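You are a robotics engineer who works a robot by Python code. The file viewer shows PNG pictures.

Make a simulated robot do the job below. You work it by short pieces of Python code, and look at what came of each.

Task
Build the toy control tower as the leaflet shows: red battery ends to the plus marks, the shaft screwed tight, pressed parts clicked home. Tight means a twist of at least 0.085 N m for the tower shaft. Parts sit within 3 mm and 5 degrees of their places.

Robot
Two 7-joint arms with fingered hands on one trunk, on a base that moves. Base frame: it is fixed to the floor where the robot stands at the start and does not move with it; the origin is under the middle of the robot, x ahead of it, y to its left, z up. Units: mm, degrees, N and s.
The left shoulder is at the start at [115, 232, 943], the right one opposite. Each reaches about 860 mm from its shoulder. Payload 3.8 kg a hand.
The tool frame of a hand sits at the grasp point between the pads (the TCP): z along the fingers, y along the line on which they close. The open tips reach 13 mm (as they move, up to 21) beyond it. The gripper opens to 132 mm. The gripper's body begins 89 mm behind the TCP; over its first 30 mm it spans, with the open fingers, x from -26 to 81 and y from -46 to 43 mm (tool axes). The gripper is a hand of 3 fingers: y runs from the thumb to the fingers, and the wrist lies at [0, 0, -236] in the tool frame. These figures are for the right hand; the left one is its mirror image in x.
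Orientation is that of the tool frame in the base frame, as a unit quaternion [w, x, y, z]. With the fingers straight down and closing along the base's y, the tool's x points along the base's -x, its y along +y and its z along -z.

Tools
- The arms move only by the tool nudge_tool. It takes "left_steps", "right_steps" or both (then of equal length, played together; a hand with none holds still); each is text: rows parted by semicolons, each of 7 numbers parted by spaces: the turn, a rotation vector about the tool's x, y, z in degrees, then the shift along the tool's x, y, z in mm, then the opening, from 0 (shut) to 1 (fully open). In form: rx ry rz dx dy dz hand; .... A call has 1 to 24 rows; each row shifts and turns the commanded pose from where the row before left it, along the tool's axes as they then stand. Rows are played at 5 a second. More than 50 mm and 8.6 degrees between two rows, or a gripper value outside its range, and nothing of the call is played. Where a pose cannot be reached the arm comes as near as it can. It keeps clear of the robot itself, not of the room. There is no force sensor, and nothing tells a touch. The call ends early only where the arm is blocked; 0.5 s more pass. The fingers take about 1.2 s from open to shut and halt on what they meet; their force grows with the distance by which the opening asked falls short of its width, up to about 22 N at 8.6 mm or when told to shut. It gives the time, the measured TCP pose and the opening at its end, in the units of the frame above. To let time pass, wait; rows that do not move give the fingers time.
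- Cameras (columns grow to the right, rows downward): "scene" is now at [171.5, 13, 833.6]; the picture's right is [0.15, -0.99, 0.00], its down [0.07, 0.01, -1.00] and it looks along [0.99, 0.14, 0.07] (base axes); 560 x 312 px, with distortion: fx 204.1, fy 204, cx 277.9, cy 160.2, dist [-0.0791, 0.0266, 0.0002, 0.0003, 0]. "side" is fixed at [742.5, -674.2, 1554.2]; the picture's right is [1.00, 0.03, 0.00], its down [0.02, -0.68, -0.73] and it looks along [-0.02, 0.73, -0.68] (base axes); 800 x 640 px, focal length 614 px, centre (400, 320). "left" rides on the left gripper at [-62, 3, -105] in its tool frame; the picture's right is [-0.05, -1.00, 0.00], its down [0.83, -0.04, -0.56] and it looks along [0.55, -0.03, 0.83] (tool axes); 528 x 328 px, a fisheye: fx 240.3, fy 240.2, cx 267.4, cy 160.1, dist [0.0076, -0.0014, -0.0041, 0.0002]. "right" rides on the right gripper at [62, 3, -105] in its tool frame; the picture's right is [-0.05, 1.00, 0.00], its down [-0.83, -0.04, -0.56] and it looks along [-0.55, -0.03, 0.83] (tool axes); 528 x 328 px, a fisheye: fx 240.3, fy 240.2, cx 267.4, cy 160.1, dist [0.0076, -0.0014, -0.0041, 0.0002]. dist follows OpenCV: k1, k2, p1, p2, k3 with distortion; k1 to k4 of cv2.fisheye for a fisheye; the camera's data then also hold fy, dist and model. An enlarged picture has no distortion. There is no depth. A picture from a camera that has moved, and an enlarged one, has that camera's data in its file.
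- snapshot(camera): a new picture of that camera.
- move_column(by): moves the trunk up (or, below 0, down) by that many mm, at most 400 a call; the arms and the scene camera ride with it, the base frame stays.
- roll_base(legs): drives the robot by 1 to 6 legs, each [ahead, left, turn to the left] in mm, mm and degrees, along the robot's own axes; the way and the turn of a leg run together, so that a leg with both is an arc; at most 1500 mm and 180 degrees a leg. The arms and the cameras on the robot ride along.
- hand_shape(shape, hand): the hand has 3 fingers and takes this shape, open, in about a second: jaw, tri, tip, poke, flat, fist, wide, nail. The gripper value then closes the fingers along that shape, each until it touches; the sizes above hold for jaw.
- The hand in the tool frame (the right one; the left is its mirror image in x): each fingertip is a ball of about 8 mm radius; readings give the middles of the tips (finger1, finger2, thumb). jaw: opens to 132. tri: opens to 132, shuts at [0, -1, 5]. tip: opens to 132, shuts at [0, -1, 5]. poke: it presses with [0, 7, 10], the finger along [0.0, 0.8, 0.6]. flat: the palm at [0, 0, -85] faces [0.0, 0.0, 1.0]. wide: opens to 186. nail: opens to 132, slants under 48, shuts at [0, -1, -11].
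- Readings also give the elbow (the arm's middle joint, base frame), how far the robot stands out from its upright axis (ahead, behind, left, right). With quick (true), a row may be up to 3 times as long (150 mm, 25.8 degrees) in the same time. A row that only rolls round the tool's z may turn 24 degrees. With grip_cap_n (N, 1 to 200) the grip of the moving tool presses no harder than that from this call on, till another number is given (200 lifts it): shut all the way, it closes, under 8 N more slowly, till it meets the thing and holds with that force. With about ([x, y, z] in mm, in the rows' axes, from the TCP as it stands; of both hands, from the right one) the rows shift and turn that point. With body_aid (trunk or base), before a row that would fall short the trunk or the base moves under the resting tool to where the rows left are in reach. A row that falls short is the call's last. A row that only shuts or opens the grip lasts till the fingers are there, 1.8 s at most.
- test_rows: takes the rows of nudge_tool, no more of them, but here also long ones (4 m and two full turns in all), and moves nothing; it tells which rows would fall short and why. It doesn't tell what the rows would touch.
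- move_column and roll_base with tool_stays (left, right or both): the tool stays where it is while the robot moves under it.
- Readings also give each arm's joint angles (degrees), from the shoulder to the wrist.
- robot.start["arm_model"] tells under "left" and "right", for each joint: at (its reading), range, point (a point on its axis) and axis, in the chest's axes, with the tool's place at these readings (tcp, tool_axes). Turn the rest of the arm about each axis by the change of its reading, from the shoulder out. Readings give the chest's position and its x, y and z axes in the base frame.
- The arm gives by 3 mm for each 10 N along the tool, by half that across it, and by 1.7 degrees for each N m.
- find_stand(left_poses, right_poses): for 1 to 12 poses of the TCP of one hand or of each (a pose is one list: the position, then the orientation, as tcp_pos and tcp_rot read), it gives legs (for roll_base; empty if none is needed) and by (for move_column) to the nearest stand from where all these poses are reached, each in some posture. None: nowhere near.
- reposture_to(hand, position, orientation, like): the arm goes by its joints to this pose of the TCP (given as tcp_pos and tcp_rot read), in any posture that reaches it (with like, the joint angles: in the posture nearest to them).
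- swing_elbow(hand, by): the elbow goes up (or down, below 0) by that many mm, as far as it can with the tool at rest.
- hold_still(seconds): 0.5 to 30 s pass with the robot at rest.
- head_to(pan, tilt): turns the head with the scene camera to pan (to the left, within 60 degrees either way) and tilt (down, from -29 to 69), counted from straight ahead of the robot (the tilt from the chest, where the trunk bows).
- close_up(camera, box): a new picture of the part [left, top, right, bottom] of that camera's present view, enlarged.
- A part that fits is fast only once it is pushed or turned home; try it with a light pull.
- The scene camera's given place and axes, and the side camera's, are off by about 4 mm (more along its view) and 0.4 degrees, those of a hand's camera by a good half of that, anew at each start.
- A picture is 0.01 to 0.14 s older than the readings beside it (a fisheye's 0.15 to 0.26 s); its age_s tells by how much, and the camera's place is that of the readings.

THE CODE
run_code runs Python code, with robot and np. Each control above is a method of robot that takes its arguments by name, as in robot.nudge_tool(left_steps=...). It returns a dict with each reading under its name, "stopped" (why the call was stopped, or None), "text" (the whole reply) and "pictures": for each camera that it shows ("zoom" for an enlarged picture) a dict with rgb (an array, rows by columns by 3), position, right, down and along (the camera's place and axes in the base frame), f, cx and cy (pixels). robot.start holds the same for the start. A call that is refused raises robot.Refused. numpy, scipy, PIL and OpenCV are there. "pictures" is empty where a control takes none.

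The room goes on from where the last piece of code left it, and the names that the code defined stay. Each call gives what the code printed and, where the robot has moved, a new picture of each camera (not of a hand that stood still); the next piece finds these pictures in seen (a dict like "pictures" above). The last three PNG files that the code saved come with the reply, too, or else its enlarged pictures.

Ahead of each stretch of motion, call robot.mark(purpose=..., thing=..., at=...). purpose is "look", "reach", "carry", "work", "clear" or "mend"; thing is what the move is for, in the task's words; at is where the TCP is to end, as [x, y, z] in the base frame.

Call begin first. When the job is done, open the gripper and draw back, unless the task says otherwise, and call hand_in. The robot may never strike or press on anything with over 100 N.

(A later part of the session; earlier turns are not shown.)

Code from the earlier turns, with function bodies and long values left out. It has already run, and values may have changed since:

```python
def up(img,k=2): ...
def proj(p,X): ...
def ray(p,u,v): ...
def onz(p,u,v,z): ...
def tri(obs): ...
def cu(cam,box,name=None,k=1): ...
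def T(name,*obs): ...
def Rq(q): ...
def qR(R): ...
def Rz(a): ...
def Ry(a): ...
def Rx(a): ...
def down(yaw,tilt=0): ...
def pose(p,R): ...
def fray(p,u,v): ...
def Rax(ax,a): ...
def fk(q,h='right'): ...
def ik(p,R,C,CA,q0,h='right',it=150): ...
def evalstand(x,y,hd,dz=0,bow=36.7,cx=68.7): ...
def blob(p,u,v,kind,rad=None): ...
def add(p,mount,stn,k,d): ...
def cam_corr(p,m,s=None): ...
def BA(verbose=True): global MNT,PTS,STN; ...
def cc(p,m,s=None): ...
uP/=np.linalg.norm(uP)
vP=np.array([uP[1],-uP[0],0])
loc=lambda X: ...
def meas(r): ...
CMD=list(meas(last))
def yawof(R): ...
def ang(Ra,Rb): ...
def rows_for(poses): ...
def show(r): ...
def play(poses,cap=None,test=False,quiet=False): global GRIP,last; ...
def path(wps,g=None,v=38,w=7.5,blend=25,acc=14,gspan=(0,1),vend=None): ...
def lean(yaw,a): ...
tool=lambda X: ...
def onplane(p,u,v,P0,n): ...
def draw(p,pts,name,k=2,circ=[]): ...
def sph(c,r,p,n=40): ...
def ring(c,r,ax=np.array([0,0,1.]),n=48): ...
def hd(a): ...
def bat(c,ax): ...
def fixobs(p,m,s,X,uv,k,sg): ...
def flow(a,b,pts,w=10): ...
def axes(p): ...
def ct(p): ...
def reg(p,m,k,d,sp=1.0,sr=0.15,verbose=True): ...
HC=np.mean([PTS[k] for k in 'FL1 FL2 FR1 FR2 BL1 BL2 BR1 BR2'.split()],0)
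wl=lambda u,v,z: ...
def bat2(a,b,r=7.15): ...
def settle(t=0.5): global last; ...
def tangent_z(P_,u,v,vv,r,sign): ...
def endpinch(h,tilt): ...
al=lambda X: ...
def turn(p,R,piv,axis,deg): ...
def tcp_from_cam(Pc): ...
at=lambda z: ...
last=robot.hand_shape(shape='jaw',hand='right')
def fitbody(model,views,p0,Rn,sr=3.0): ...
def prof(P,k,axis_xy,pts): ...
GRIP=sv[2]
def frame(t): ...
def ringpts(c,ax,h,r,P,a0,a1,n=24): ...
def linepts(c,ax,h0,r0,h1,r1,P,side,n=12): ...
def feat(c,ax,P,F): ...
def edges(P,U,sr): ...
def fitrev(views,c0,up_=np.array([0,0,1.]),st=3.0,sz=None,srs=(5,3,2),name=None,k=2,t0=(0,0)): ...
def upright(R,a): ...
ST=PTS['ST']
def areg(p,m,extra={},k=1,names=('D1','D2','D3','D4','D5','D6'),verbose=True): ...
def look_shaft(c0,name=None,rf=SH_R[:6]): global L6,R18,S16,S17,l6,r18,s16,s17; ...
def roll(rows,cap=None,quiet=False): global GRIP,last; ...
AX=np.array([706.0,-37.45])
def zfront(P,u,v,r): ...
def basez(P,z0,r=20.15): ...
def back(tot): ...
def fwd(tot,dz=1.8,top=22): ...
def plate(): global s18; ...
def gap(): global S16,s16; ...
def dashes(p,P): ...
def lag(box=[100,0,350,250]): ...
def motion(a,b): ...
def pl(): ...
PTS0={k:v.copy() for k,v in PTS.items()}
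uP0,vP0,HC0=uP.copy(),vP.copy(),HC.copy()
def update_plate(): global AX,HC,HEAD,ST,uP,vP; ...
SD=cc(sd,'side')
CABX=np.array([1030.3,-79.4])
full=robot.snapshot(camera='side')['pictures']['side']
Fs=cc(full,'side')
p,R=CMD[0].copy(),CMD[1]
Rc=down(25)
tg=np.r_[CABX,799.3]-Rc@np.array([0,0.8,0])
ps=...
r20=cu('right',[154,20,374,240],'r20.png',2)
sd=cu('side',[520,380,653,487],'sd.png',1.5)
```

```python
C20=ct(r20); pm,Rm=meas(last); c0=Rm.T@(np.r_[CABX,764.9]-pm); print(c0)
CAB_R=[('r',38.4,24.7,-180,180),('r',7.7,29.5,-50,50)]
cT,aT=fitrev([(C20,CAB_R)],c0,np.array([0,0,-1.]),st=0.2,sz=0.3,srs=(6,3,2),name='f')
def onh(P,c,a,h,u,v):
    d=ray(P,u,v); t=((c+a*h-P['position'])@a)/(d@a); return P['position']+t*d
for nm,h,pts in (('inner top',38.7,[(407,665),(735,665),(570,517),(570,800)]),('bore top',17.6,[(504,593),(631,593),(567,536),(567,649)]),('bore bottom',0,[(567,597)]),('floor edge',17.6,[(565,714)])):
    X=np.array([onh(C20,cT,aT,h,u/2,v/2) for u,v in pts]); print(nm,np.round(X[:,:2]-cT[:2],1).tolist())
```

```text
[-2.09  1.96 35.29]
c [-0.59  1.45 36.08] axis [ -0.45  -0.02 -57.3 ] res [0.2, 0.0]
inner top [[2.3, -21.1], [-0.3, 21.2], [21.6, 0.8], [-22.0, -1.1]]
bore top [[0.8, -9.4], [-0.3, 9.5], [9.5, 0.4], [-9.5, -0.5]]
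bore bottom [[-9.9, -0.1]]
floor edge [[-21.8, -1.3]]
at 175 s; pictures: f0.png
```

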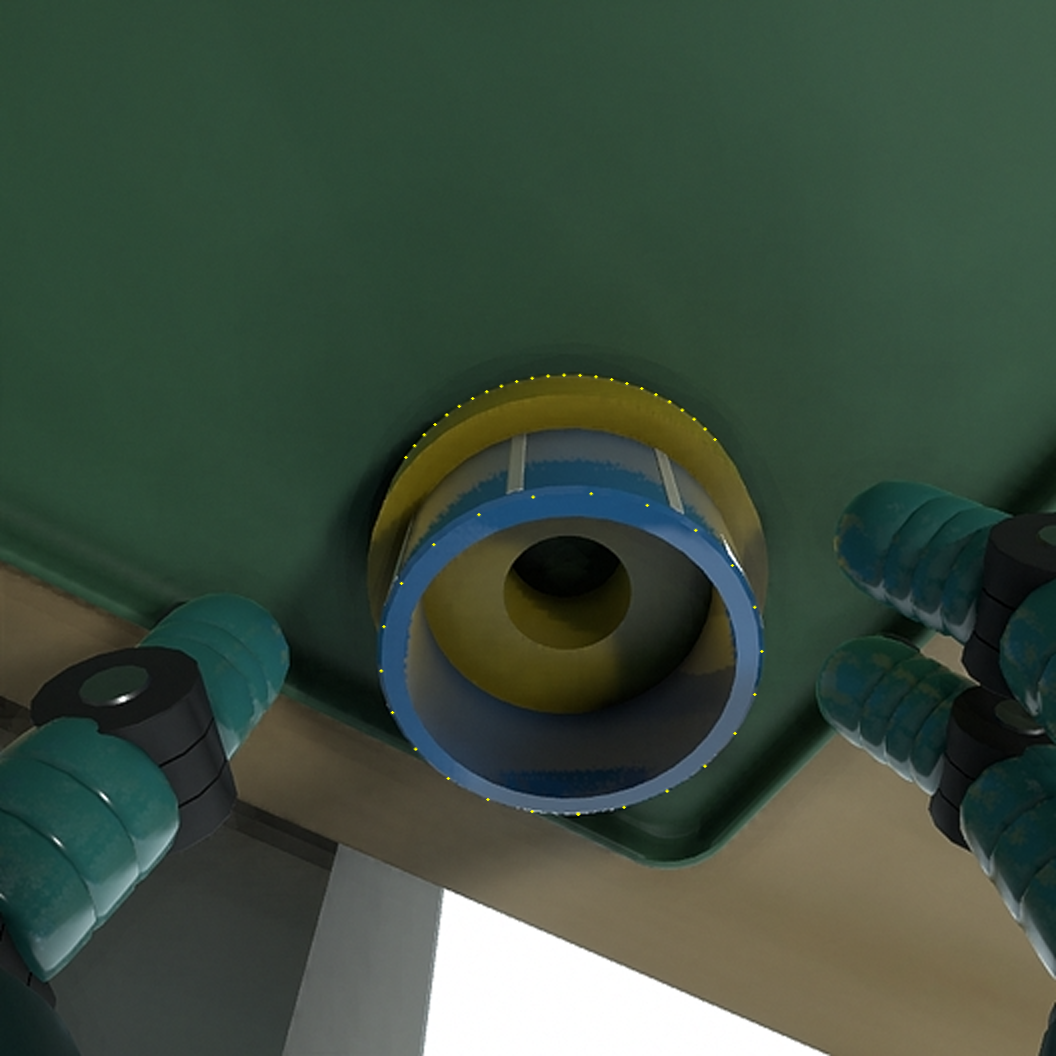

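```python
p,R=CMD[0].copy(),CMD[1]
q=p+R@np.array([-0.4,0.6,0])
play([(q,R,0.47),(q,R,0.25)],cap=12)
Rp=down(53.4); cb_=np.array([-0.5,0.9,36.0])
tg=np.r_[AX,911.5]-Rp@cb_-np.array([0.3,-0.6,0.5])
robot.mark(purpose='carry',thing='cab',at=(tg-[0,0,42]).round(1).tolist())
ps=path([(q+[0,0,45],R),(np.array([800,-49,975.]),down(48)),(np.r_[tg[:2],975],Rp),(tg,Rp)],v=36,w=8,blend=22,acc=12,vend=6)
print(len(ps))
for a in ps: print(a[0],round(yawof(a[1]),1))
play(ps,test=True)
```

```text
t 176.3 stop None | tcp [1029.9  -79.3  799.3] yaw 25.0 | err [-0.85  0.11  0.  ] rot [-0.42, -0.21, -0.04] | gap 44.6 [[11.7, 29.6, 4.5], [-11.8, 29.8, 5.3], [0.1, -30.3, 2.5]] | q [107.7, 62.2, -73.5, 45.3, -87.1, 88.4, 97.3]
17
[1030.75  -79.41  807.25] 25.0
[1030.39  -79.37  825.79] 25.0
[1019.51  -77.93  848.88] 26.1
[991.53 -74.24 866.52] 28.9
[962.   -70.35 883.24] 31.9
[932.47 -66.46 899.96] 34.8
[902.95 -62.57 916.69] 37.7
[873.42 -58.68 933.41] 40.7
[843.9  -54.79 950.14] 43.6
[814.29 -50.89 966.57] 46.5
[782.55 -46.76 974.76] 49.0
[751.36 -42.74 975.  ] 50.7
[725.47 -39.41 975.  ] 52.2
[710.25 -37.45 969.65] 53.0
[703.34 -36.56 961.31] 53.4
[703.25 -36.55 951.51] 53.4
[703.25 -36.55 947.  ] 53.4
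every row is in reach
right fingertips at the last pose, as now bent (base frame): [[672.0, -28.0, 943.0], [686.0, -9.0, 943.0], [727.0, -55.0, 945.0]]
at 176 s; pictures: scene, right, side
```

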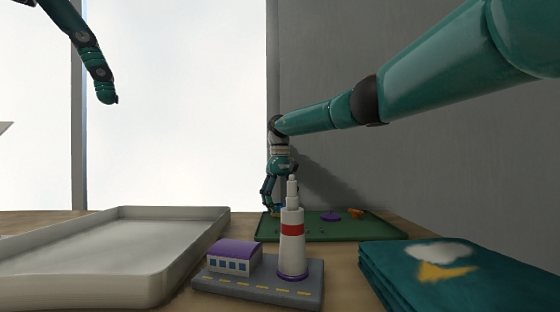

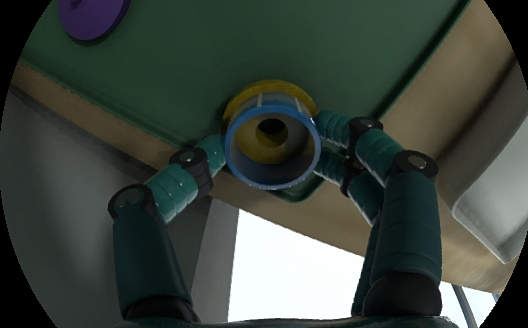

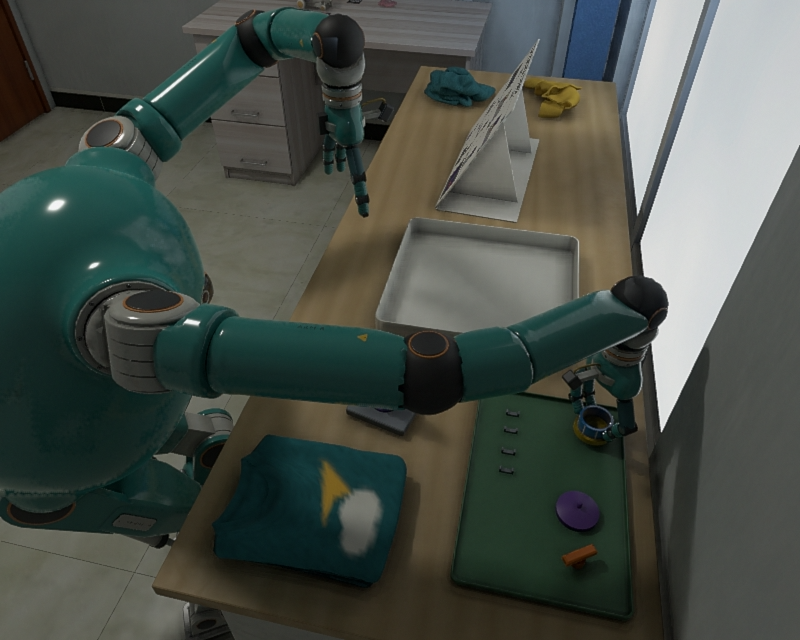

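```python
play(ps); settle()
r20=cu('right',[154,20,374,240],'r20.png',2)
sc=cu('scene',[225,135,365,213],'sc.png',2.5)
l7=cu('left',[420,90,528,198],'l7.png',2)
```

```text
t 180.1 stop None | tcp [702.7 -36.9 946.3] yaw 53.2 | err [-0.55 -0.35 -0.7 ] rot [0.1, -0.2, -0.17] | gap 44.3 [[11.7, 29.6, 4.5], [-11.9, 29.6, 4.9], [0.1, -30.3, 2.5]] | q [119.4, 88.1, -61.8, 128.7, -65.9, 97.8, 132.7]
t 180.6 stop None | tcp [702.8 -36.9 946.3] yaw 53.2 | err [-0.45 -0.35 -0.7 ] rot [0.1, -0.2, -0.17] | gap 44.3 [[11.7, 29.6, 4.5], [-11.9, 29.6, 4.9], [0.1, -30.3, 2.5]] | q [119.4, 88.2, -61.8, 128.6, -65.9, 97.8, 132.7]
at 181 s; pictures: scene, right, side, r20.png, sc.png, l7.png
```

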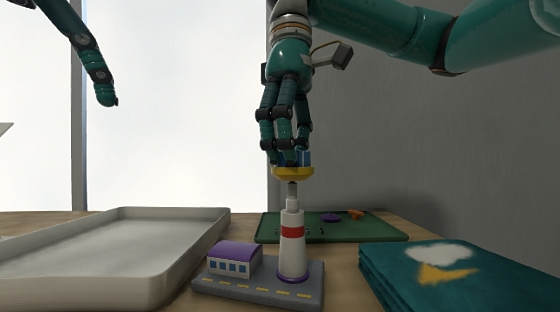

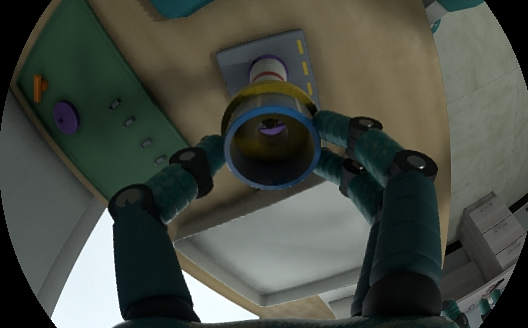

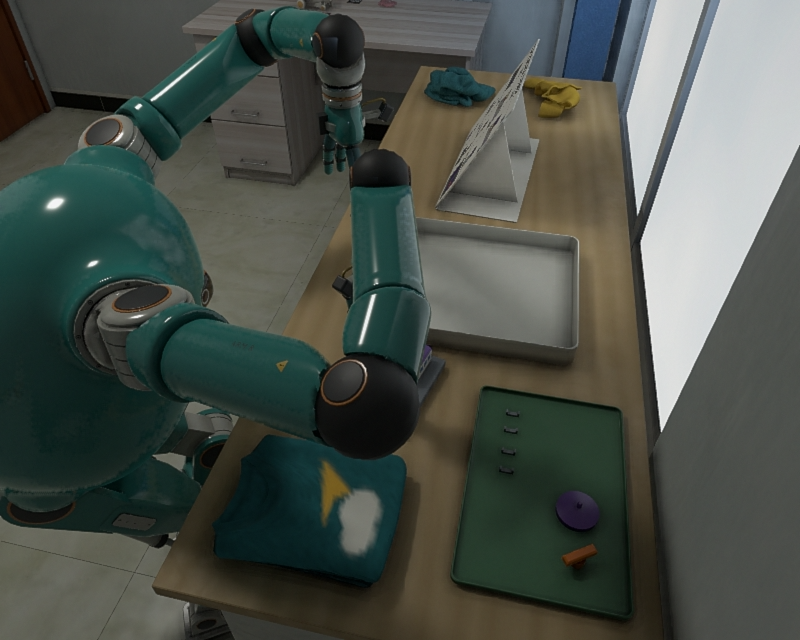

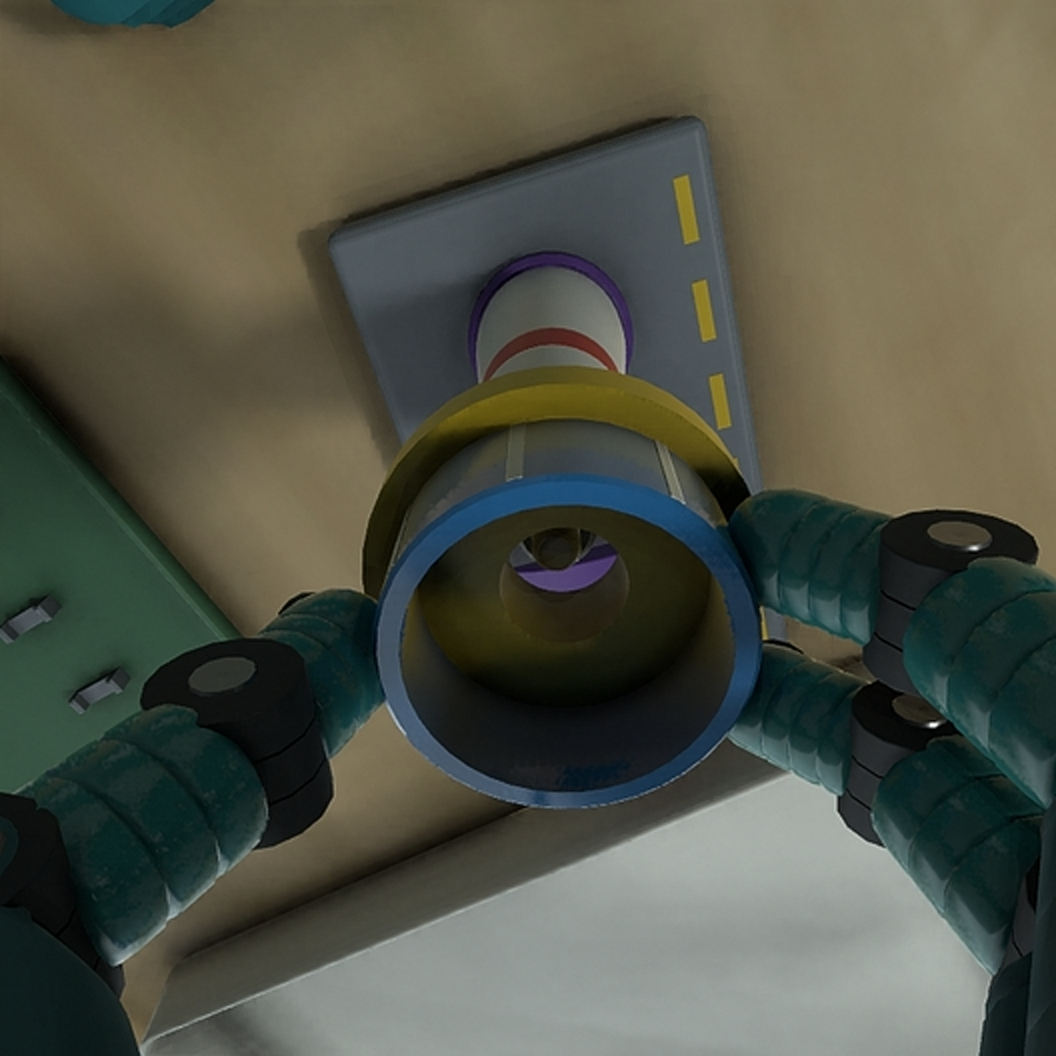

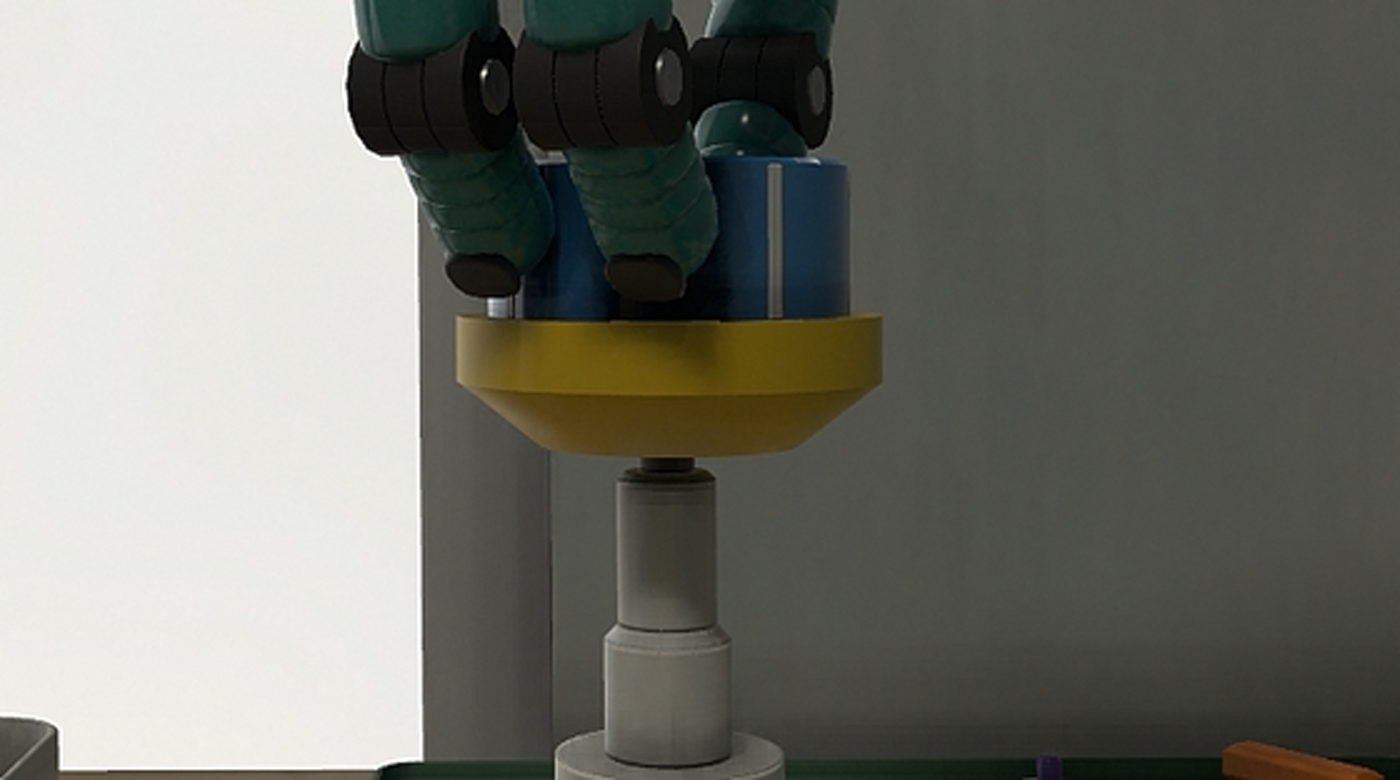

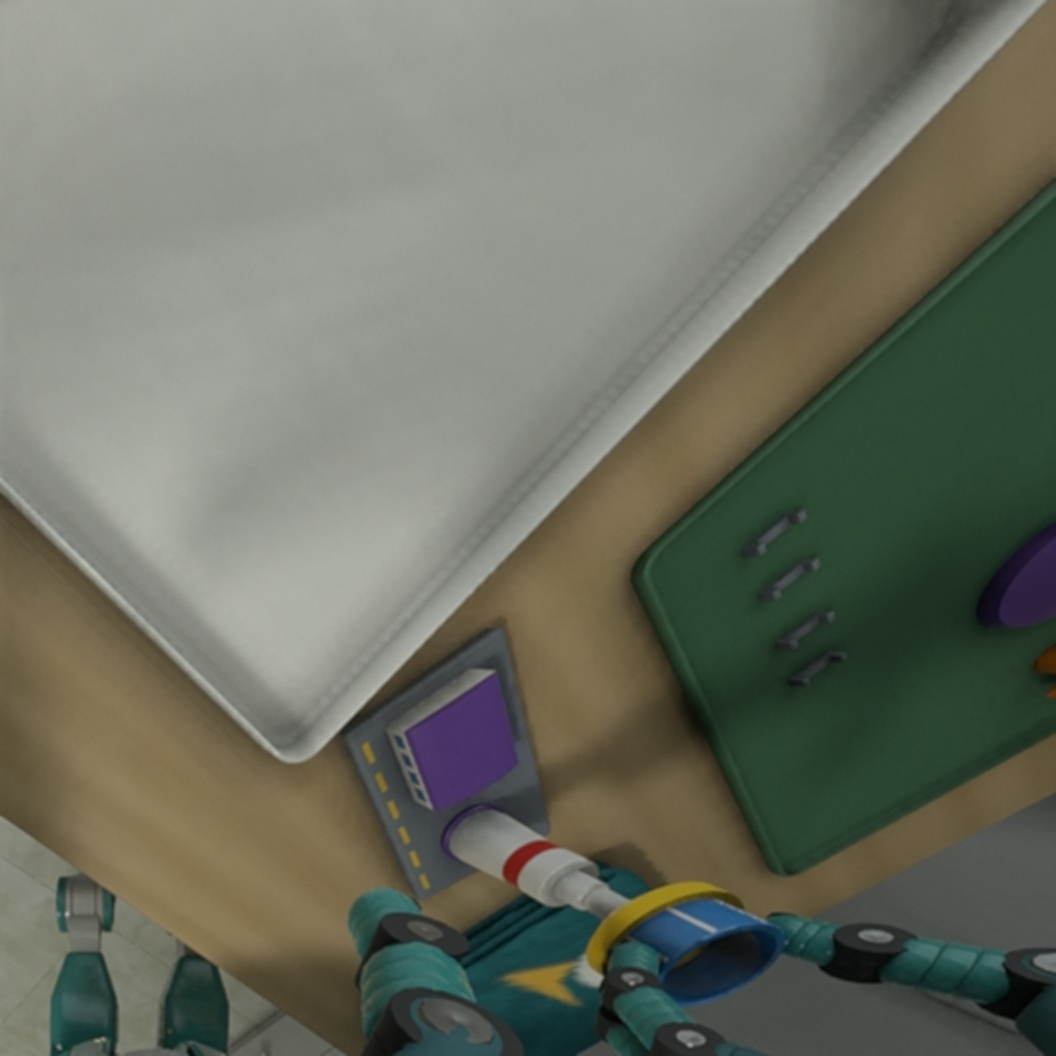

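```python
C20=ct(r20); pm,Rm=meas(last)
CAB_R=[('r',38.7,21.4,-180,180),('r',7.7,29.5,-50,50),('r',17.6,9.5,-180,180),('r',38.0,24.7,120,240)]
cT,aT=fitrev([(C20,CAB_R)],np.array([0,1,35.5]),np.array([0,0,-1.]),st=2,sz=0.4,srs=(6,3,2),name='f')
SC=cc(sc,'scene')
prof(SC,2.5,AX,{'flange top':((456,315),(882,315)),'flange bot':((456,381),(882,381)),'foot':((547,447),(793,447)),'step3':((617,479),(717,479)),'step2':((604,640),(731,640)),'shoulder':((555,752),(784,752))})
for hz in (5,6,7): print(hz,onh(C20,cT,aT,hz,559/2,548/2)-(cT+aT*hz))
print('axis by readings',Rm.T@(np.r_[AX,916.3]-pm), 'tilt in base',Rm@aT*57.3)
```

```text
c [ 0.65  1.1  35.4 ] axis [  0.81  -0.22 -57.29] res [-0.0, 0.1, 0.0, -0.4]
flange top dia 59.4 z 930.4 h 165.5 c [703.06 -36.5 ]
flange bot dia 59.4 z 921.2 h 156.3 c [703.08 -36.42]
foot dia 34.3 z 911.9 h 147.0 c [703.03 -36.61]
step3 dia 13.9 z 907.5 h 142.6 c [703.12 -36.23]
step2 dia 17.7 z 884.9 h 120.0 c [703.15 -36.09]
shoulder dia 31.9 z 869.3 h 104.4 c [703.13 -36.19]
5 [ 0.71 -0.56  0.01]
6 [ 1.17 -0.55  0.02]
7 [ 1.62 -0.54  0.03]
axis by readings [-0.64  0.2  30.  ] tilt in base [-0.52 -0.88 57.29]
at 181 s; pictures: f0.png
```

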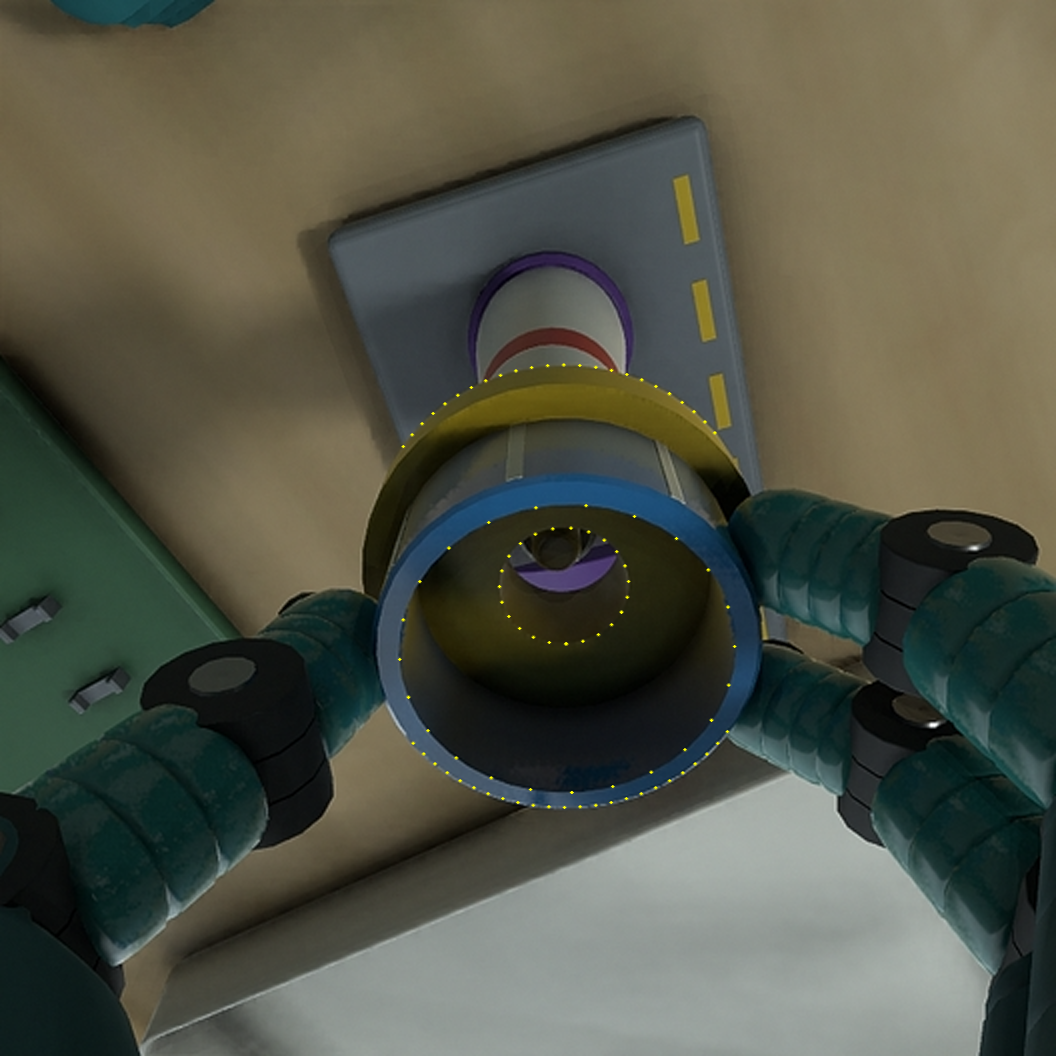

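```python
p,R=CMD[0].copy(),CMD[1]
q=p+R@np.array([0,-0.5,0])
r=play([(q+[0,0,-d],R,GRIP) for d in (5,14,22,27,31,33)])
e=meas(r)[0]-CMD[0]
if e[2]<2.0:
    robot.mark(purpose='work',thing='cab',at=(q-[0,0,45]).round(1).tolist())
    play([(q+[0,0,-d],R,GRIP) for d in (37,40.5,43,45,46.5)],cap=20)
settle()
r20=cu('right',[154,20,374,240],'r20.png',2)
sc=cu('scene',[225,155,365,233],'sc.png',2.5)
```

```text
t 182.0 stop None | tcp [703.7 -37.1 914.7] yaw 53.2 | err [ 0.05 -0.25  0.7 ] rot [0.0, -0.26, -0.17] | gap 44.3 [[11.7, 29.6, 4.5], [-11.9, 29.6, 4.9], [0.1, -30.3, 2.5]] | q [115.3, 88.4, -63.2, 131.0, -70.1, 94.1, 132.9]
t 183.2 stop None | tcp [705.2 -36.1 903. ] yaw 53.2 | err [1.55 0.75 2.5 ] rot [0.1, -0.2, -0.17] | gap 43.2 [[11.7, 29.6, 4.5], [-11.9, 29.6, 4.9], [0.3, -28.7, 3.5]] | q [113.8, 88.2, -63.8, 131.6, -71.8, 92.8, 132.9]
t 183.7 stop None | tcp [705.2 -36.1 903.1] yaw 53.2 | err [1.55 0.75 2.6 ] rot [0.1, -0.2, -0.17] | gap 43.2 [[11.7, 29.6, 4.5], [-11.9, 29.6, 4.9], [0.3, -28.7, 3.5]] | q [113.8, 88.3, -63.8, 131.5, -71.8, 92.8, 132.9]
at 184 s; pictures: scene, right, side, r20.png, sc.png
```

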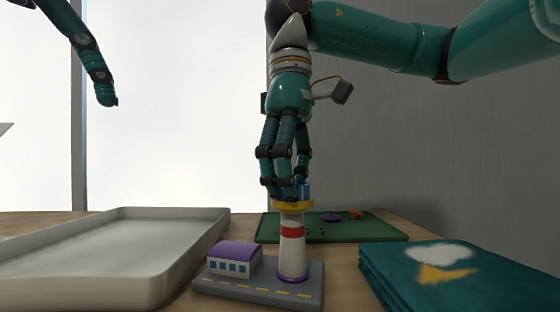

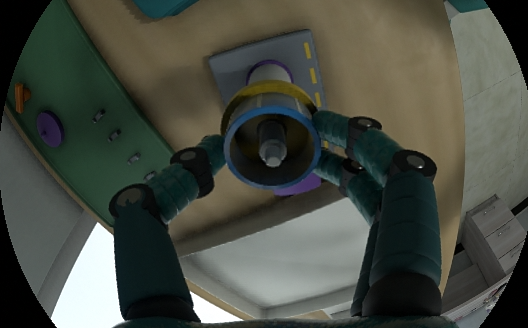

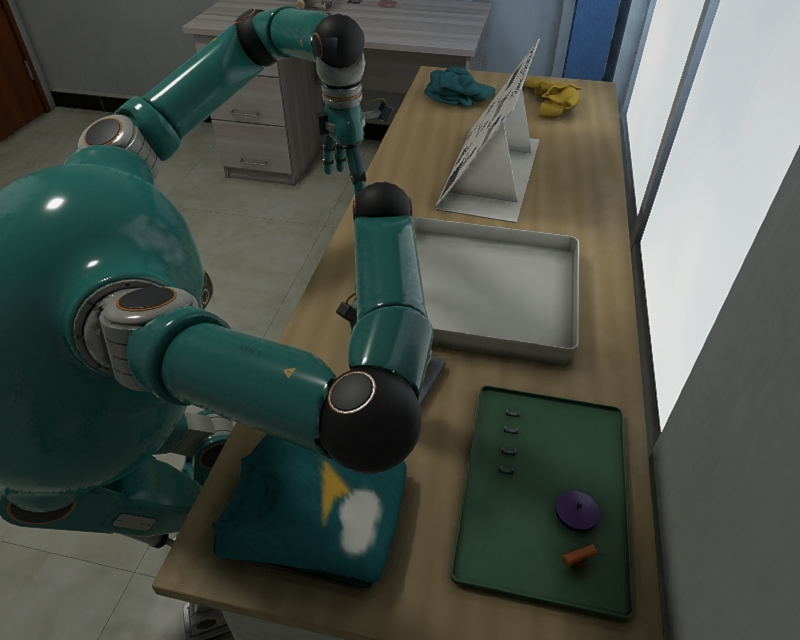

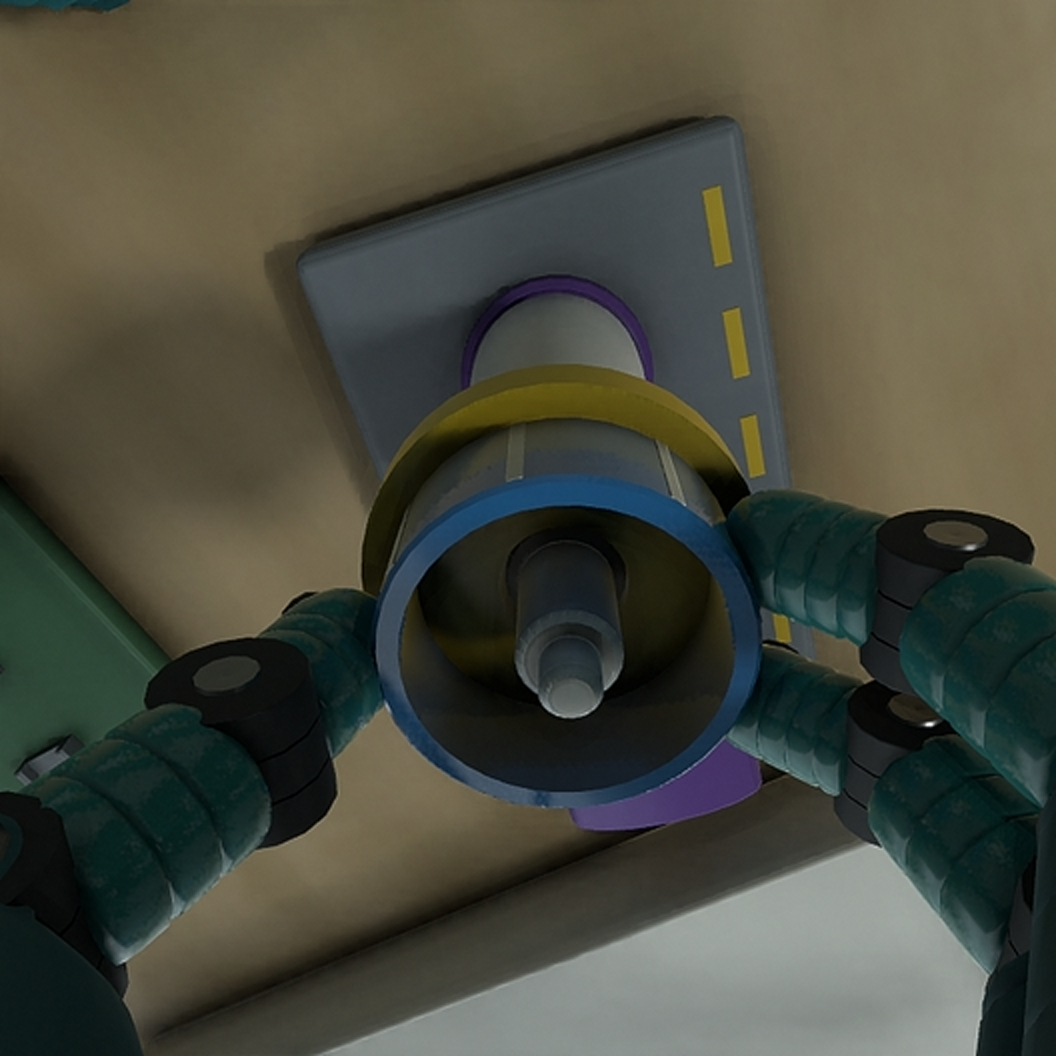

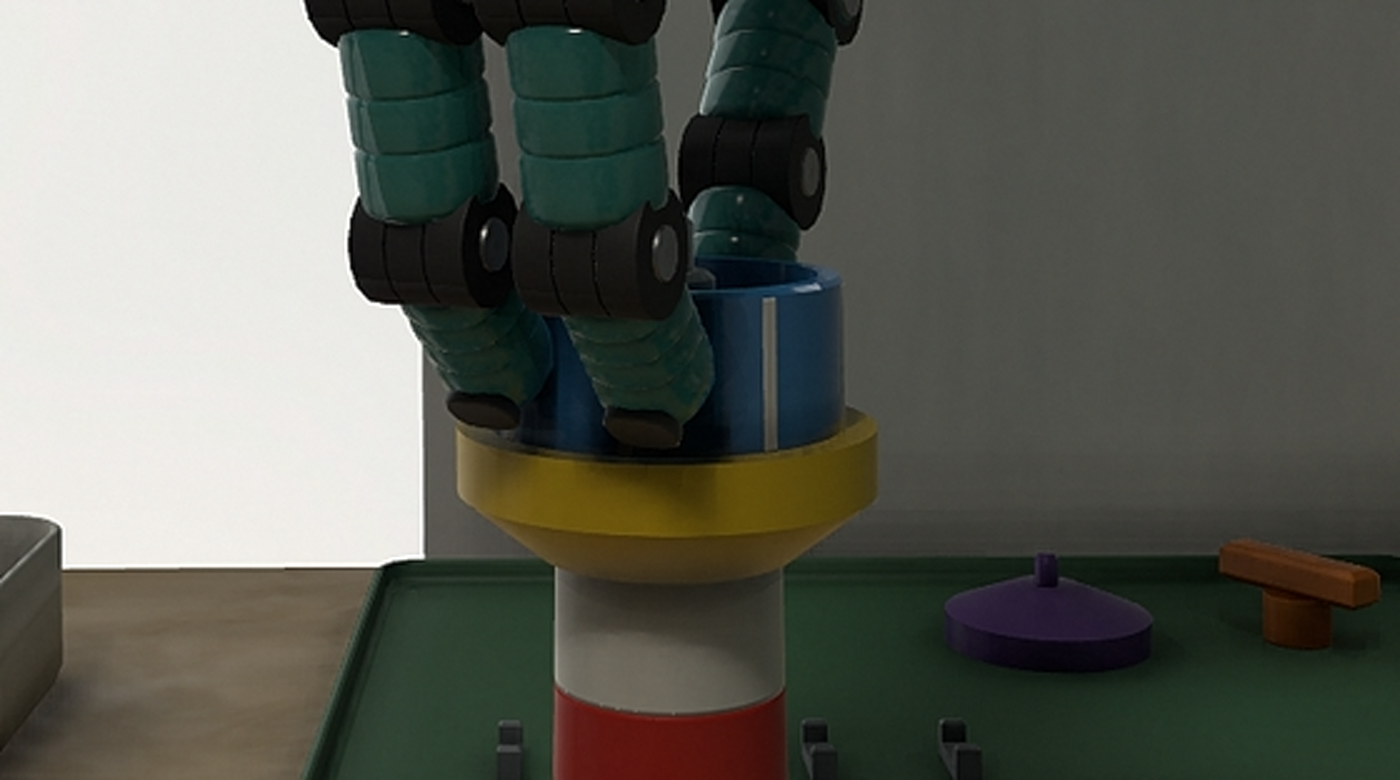

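```python
SC=cc(sc,'scene')
def zr(P,r,z0,a=30,sr=(6,2),ax=None):
    z=z0
    for s_ in sr:
        U=proj(P,ringpts(np.r_[AX,z],np.array([0,0,1.]),0,r,P,-a,a,30)); E,N,ok=edges(P,U,s_)
        z=np.median([zfront(P,e[0],e[1],r) for e in E[ok]])
    return z
print('red top',zfront(SC,670/2.5,715/2.5,16.2),'expected',785.15+66.1)
print('cab foot',zfront(SC,670/2.5,584/2.5,17.15),'flange bot',zfront(SC,670/2.5,536/2.5,29.7),'flange top',zfront(SC,680/2.5,463/2.5,29.7))
C20=ct(r20); cT,aT=fitrev([(C20,CAB_R[:2]+CAB_R[3:])],cT,np.array([0,0,-1.]),st=2,sz=0.4,srs=(4,3,2))
```

```text
red top 851.439493947433 expected 851.25
cab foot 869.0585410526505 flange bot 878.446800974084 flange top 887.6284861601473
c [ 0.98  1.   35.14] axis [  0.47  -0.19 -57.3 ] res [0.0, -0.0, -0.0]
at 184 s; pictures: none, as the robot has not moved
```

```python
p,R=CMD[0].copy(),CMD[1]
play([(p+[0,0,d],R,GRIP) for d in (-1.5,-2.5,-2.5,0,2.5,4.2,5.0)]); settle()
sc2=cu('scene',[225,155,365,233],'sc.png',2.5); SC2=cc(sc2,'scene')
print(flow(sc['rgb'],sc2['rgb'],np.array([[770,450],[876,495],[845,410],[670,715],[1046,560],[1300,560],[640,410],[490,240]])/2.5,w=8))
```

```text
t 185.4 stop None | tcp [704.8 -37.1 904.7] yaw 53.2 | err [ 1.15 -0.25 -0.8 ] rot [0.1, -0.2, -0.17] | gap 43.2 [[11.3, 28.7, 6.1], [-11.9, 29.6, 4.9], [0.3, -28.7, 3.5]] | q [115.8, 88.7, -65.7, 131.4, -71.2, 92.4, 132.5]
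t 185.9 stop None | tcp [705.  -37.1 904.8] yaw 53.2 | err [ 1.35 -0.25 -0.7 ] rot [0.1, -0.2, -0.17] | gap 43.2 [[11.3, 28.7, 6.1], [-11.9, 29.6, 4.9], [0.3, -28.7, 3.5]] | q [115.8, 88.7, -65.7, 131.4, -71.2, 92.4, 132.5]
[[1.55, -8.42], [1.35, -7.66], [1.41, -7.09], [0.52, -1.33], [0.07, -0.47], [1.42, -0.08], [116.71, 139.36], [1.92, -9.63]]
at 186 s; pictures: scene, side, sc.png
```

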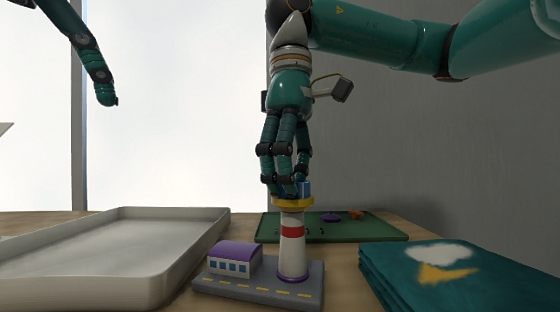

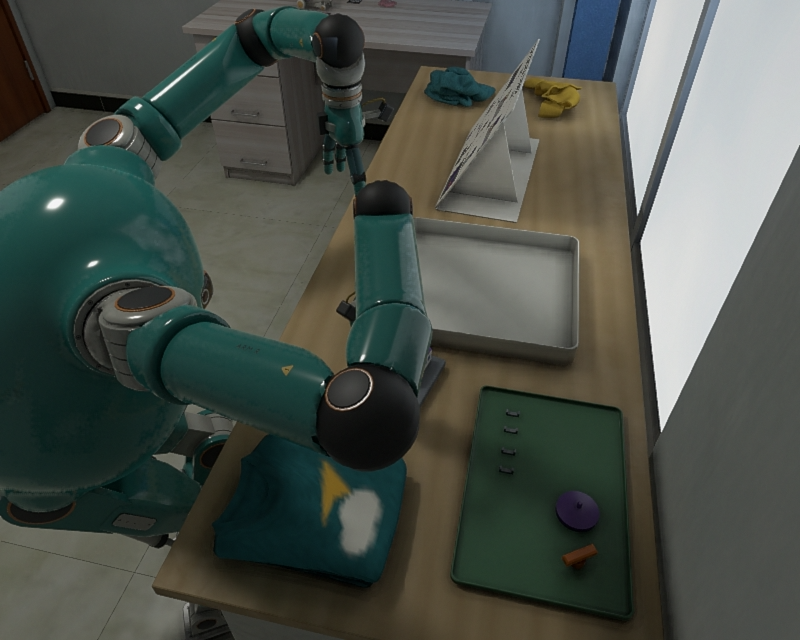

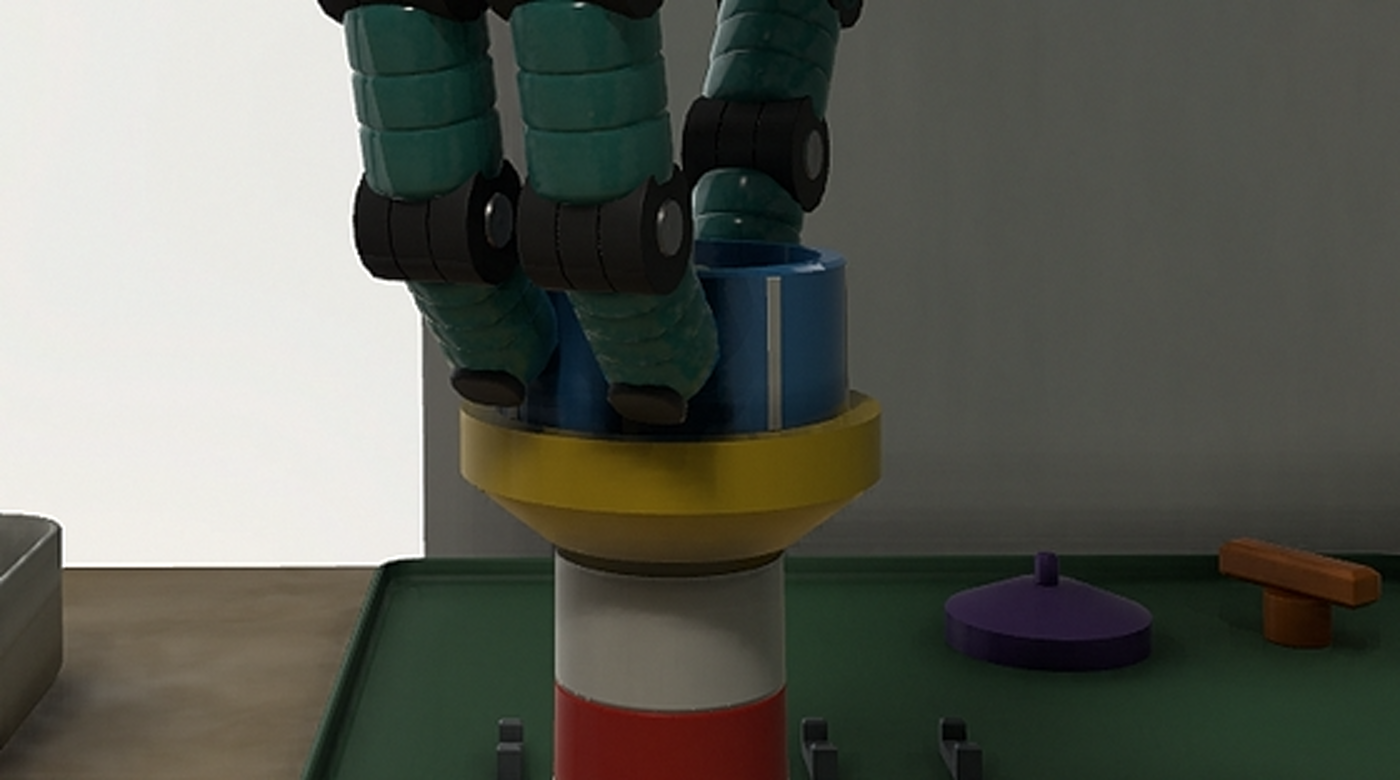

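```python
robot.mark(purpose='work',thing='cab',at=[703.6,-36.9,897])
p,R=CMD[0].copy(),CMD[1]; p[:2]+=[-0.3,0.0]
Z=lambda z:(np.r_[p[:2],z],R,0.2)
play([Z(z) for z in (911,919,924,924,918,911,906,902.5,899.5,897,895.6,895.6)],cap=22); settle()
BXs=[250,180,334,227]
sA=cu('scene',BXs,'sA.png',2.5)
SC=cc(sA,'scene')
```

```text
t 188.4 stop None | tcp [703.6 -36.  902. ] yaw 53.2 | err [0.25 0.85 6.4 ] rot [0.15, -0.31, -0.17] | gap 43.3 [[11.3, 28.7, 6.1], [-11.9, 29.6, 4.9], [-0.5, -28.9, 3.3]] | q [114.7, 88.7, -65.1, 132.0, -71.9, 92.0, 132.9]
t 188.9 stop None | tcp [703.6 -36.  902. ] yaw 53.2 | err [0.25 0.85 6.4 ] rot [0.15, -0.31, -0.17] | gap 43.3 [[11.3, 28.7, 6.1], [-11.9, 29.6, 4.9], [-0.5, -28.9, 3.3]] | q [114.7, 88.7, -65.0, 132.0, -71.9, 92.0, 132.9]
at 189 s; pictures: scene, right, side, sA.png
```

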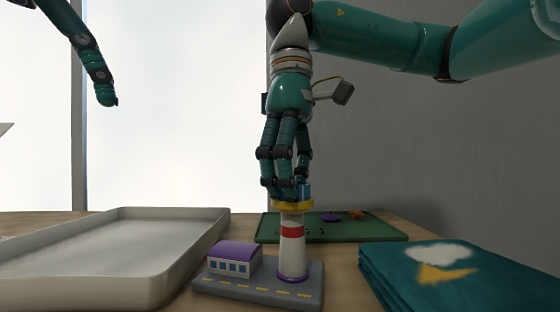

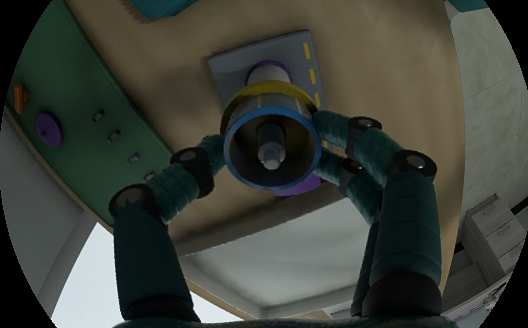

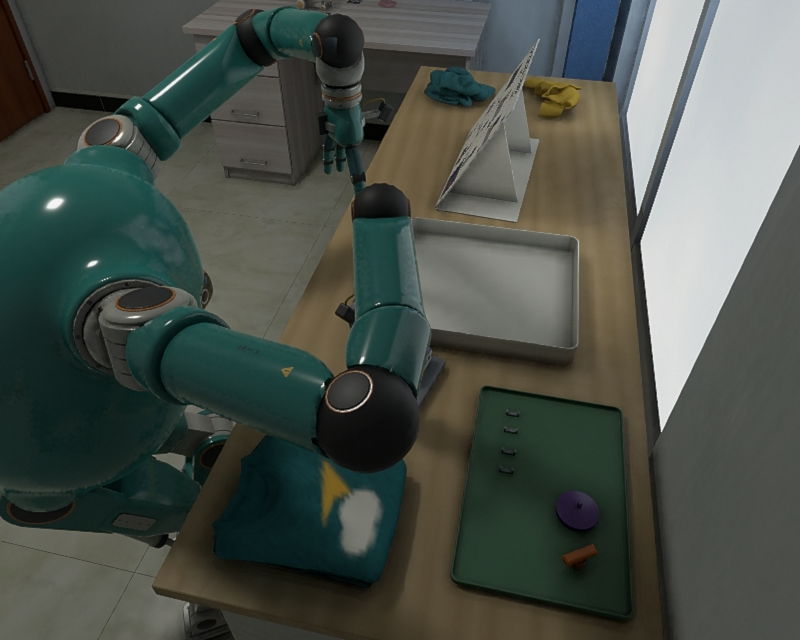

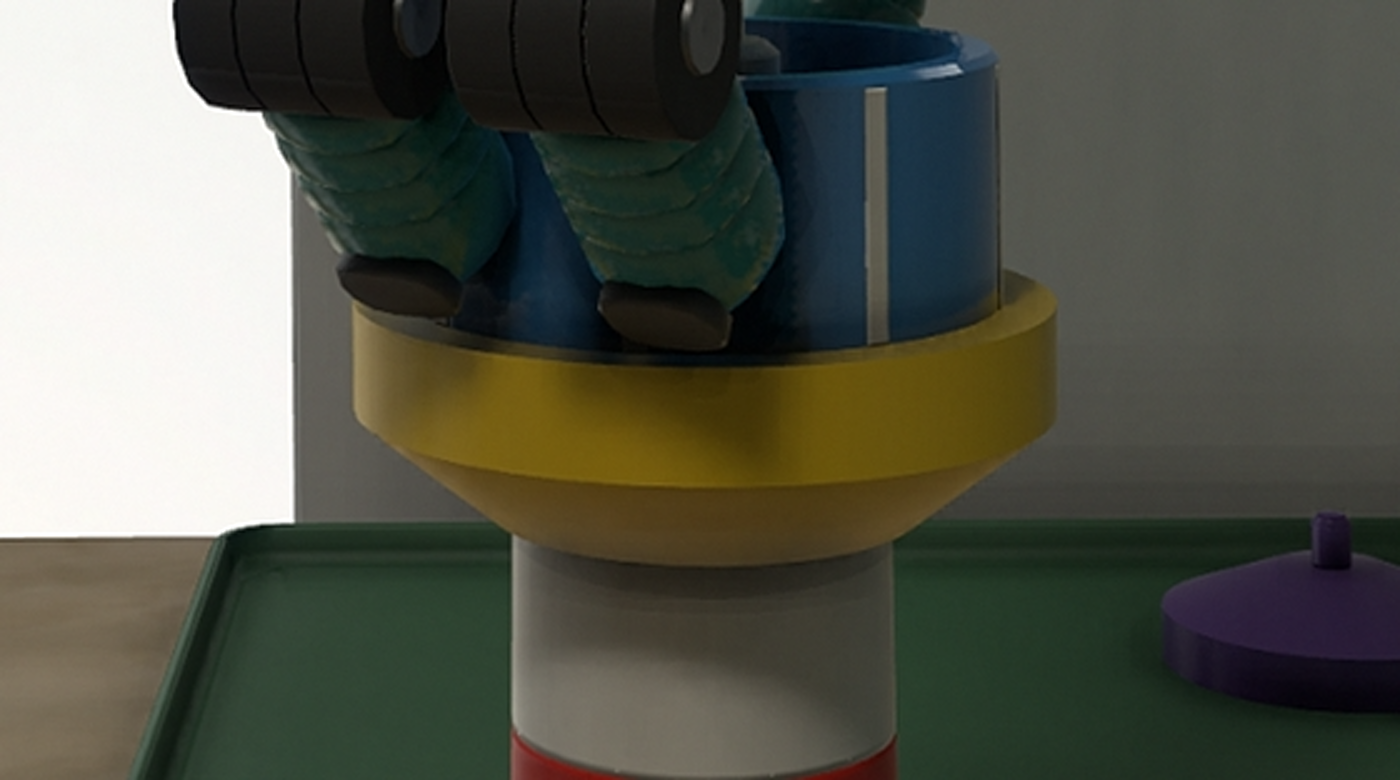

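```python
pts=np.array([[877,340],[877,92],[1054,415],[700,565],[700,772],[893,740],[1330,520],[700,335],[420,25]])/2.5
def rel(s):
    f=np.array(flow(sA['rgb'],s['rgb'],pts,w=9))*(-0.21); print('   up mm: cab',f[[0,1,3],1].round(2),'shaft',f[[4,5],1].round(2),'far',f[6,1].round(2),'finger',f[[7,8],1].round(2),' sideways cab',f[[0,1],0].round(2),'shaft',f[5,0].round(2))
    return f[0,1]-f[5,1]
for zs in ([899,901.5,902.6],[903.3],[904.0]):
    play([Z(z) for z in zs]); sB=cu('scene',BXs,'sB.png',2.5)
    if rel(sB)>0.35: break
```

```text
t 189.8 stop None | tcp [703.7 -36.  903. ] yaw 53.1 | err [0.35 0.85 0.4 ] rot [0.05, -0.1, -0.27] | gap 43.2 [[11.6, 29.5, 4.6], [-11.9, 29.6, 4.9], [-0.5, -28.9, 3.3]] | q [114.9, 88.5, -65.0, 131.8, -71.6, 92.4, 133.0]
   up mm: cab [0.33 0.39 0.34] shaft [0.25 0.28] far 0.21 finger [1.35 4.33]  sideways cab [-0.11 -0.16] shaft -0.1
t 190.3 stop None | tcp [703.6 -36.1 904.8] yaw 53.1 | err [0.25 0.75 1.5 ] rot [0.05, -0.1, -0.27] | gap 43.2 [[11.6, 29.5, 4.6], [-11.9, 29.6, 4.9], [-0.5, -28.9, 3.3]] | q [115.0, 88.5, -64.9, 131.7, -71.4, 92.5, 133.0]
   up mm: cab [0.97 1.01 1.07] shaft [0.19 0.24] far 0.2 finger [3.49 6.72]  sideways cab [-0.14 -0.22] shaft -0.08
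at 190 s; pictures: scene, side, sB.png
```

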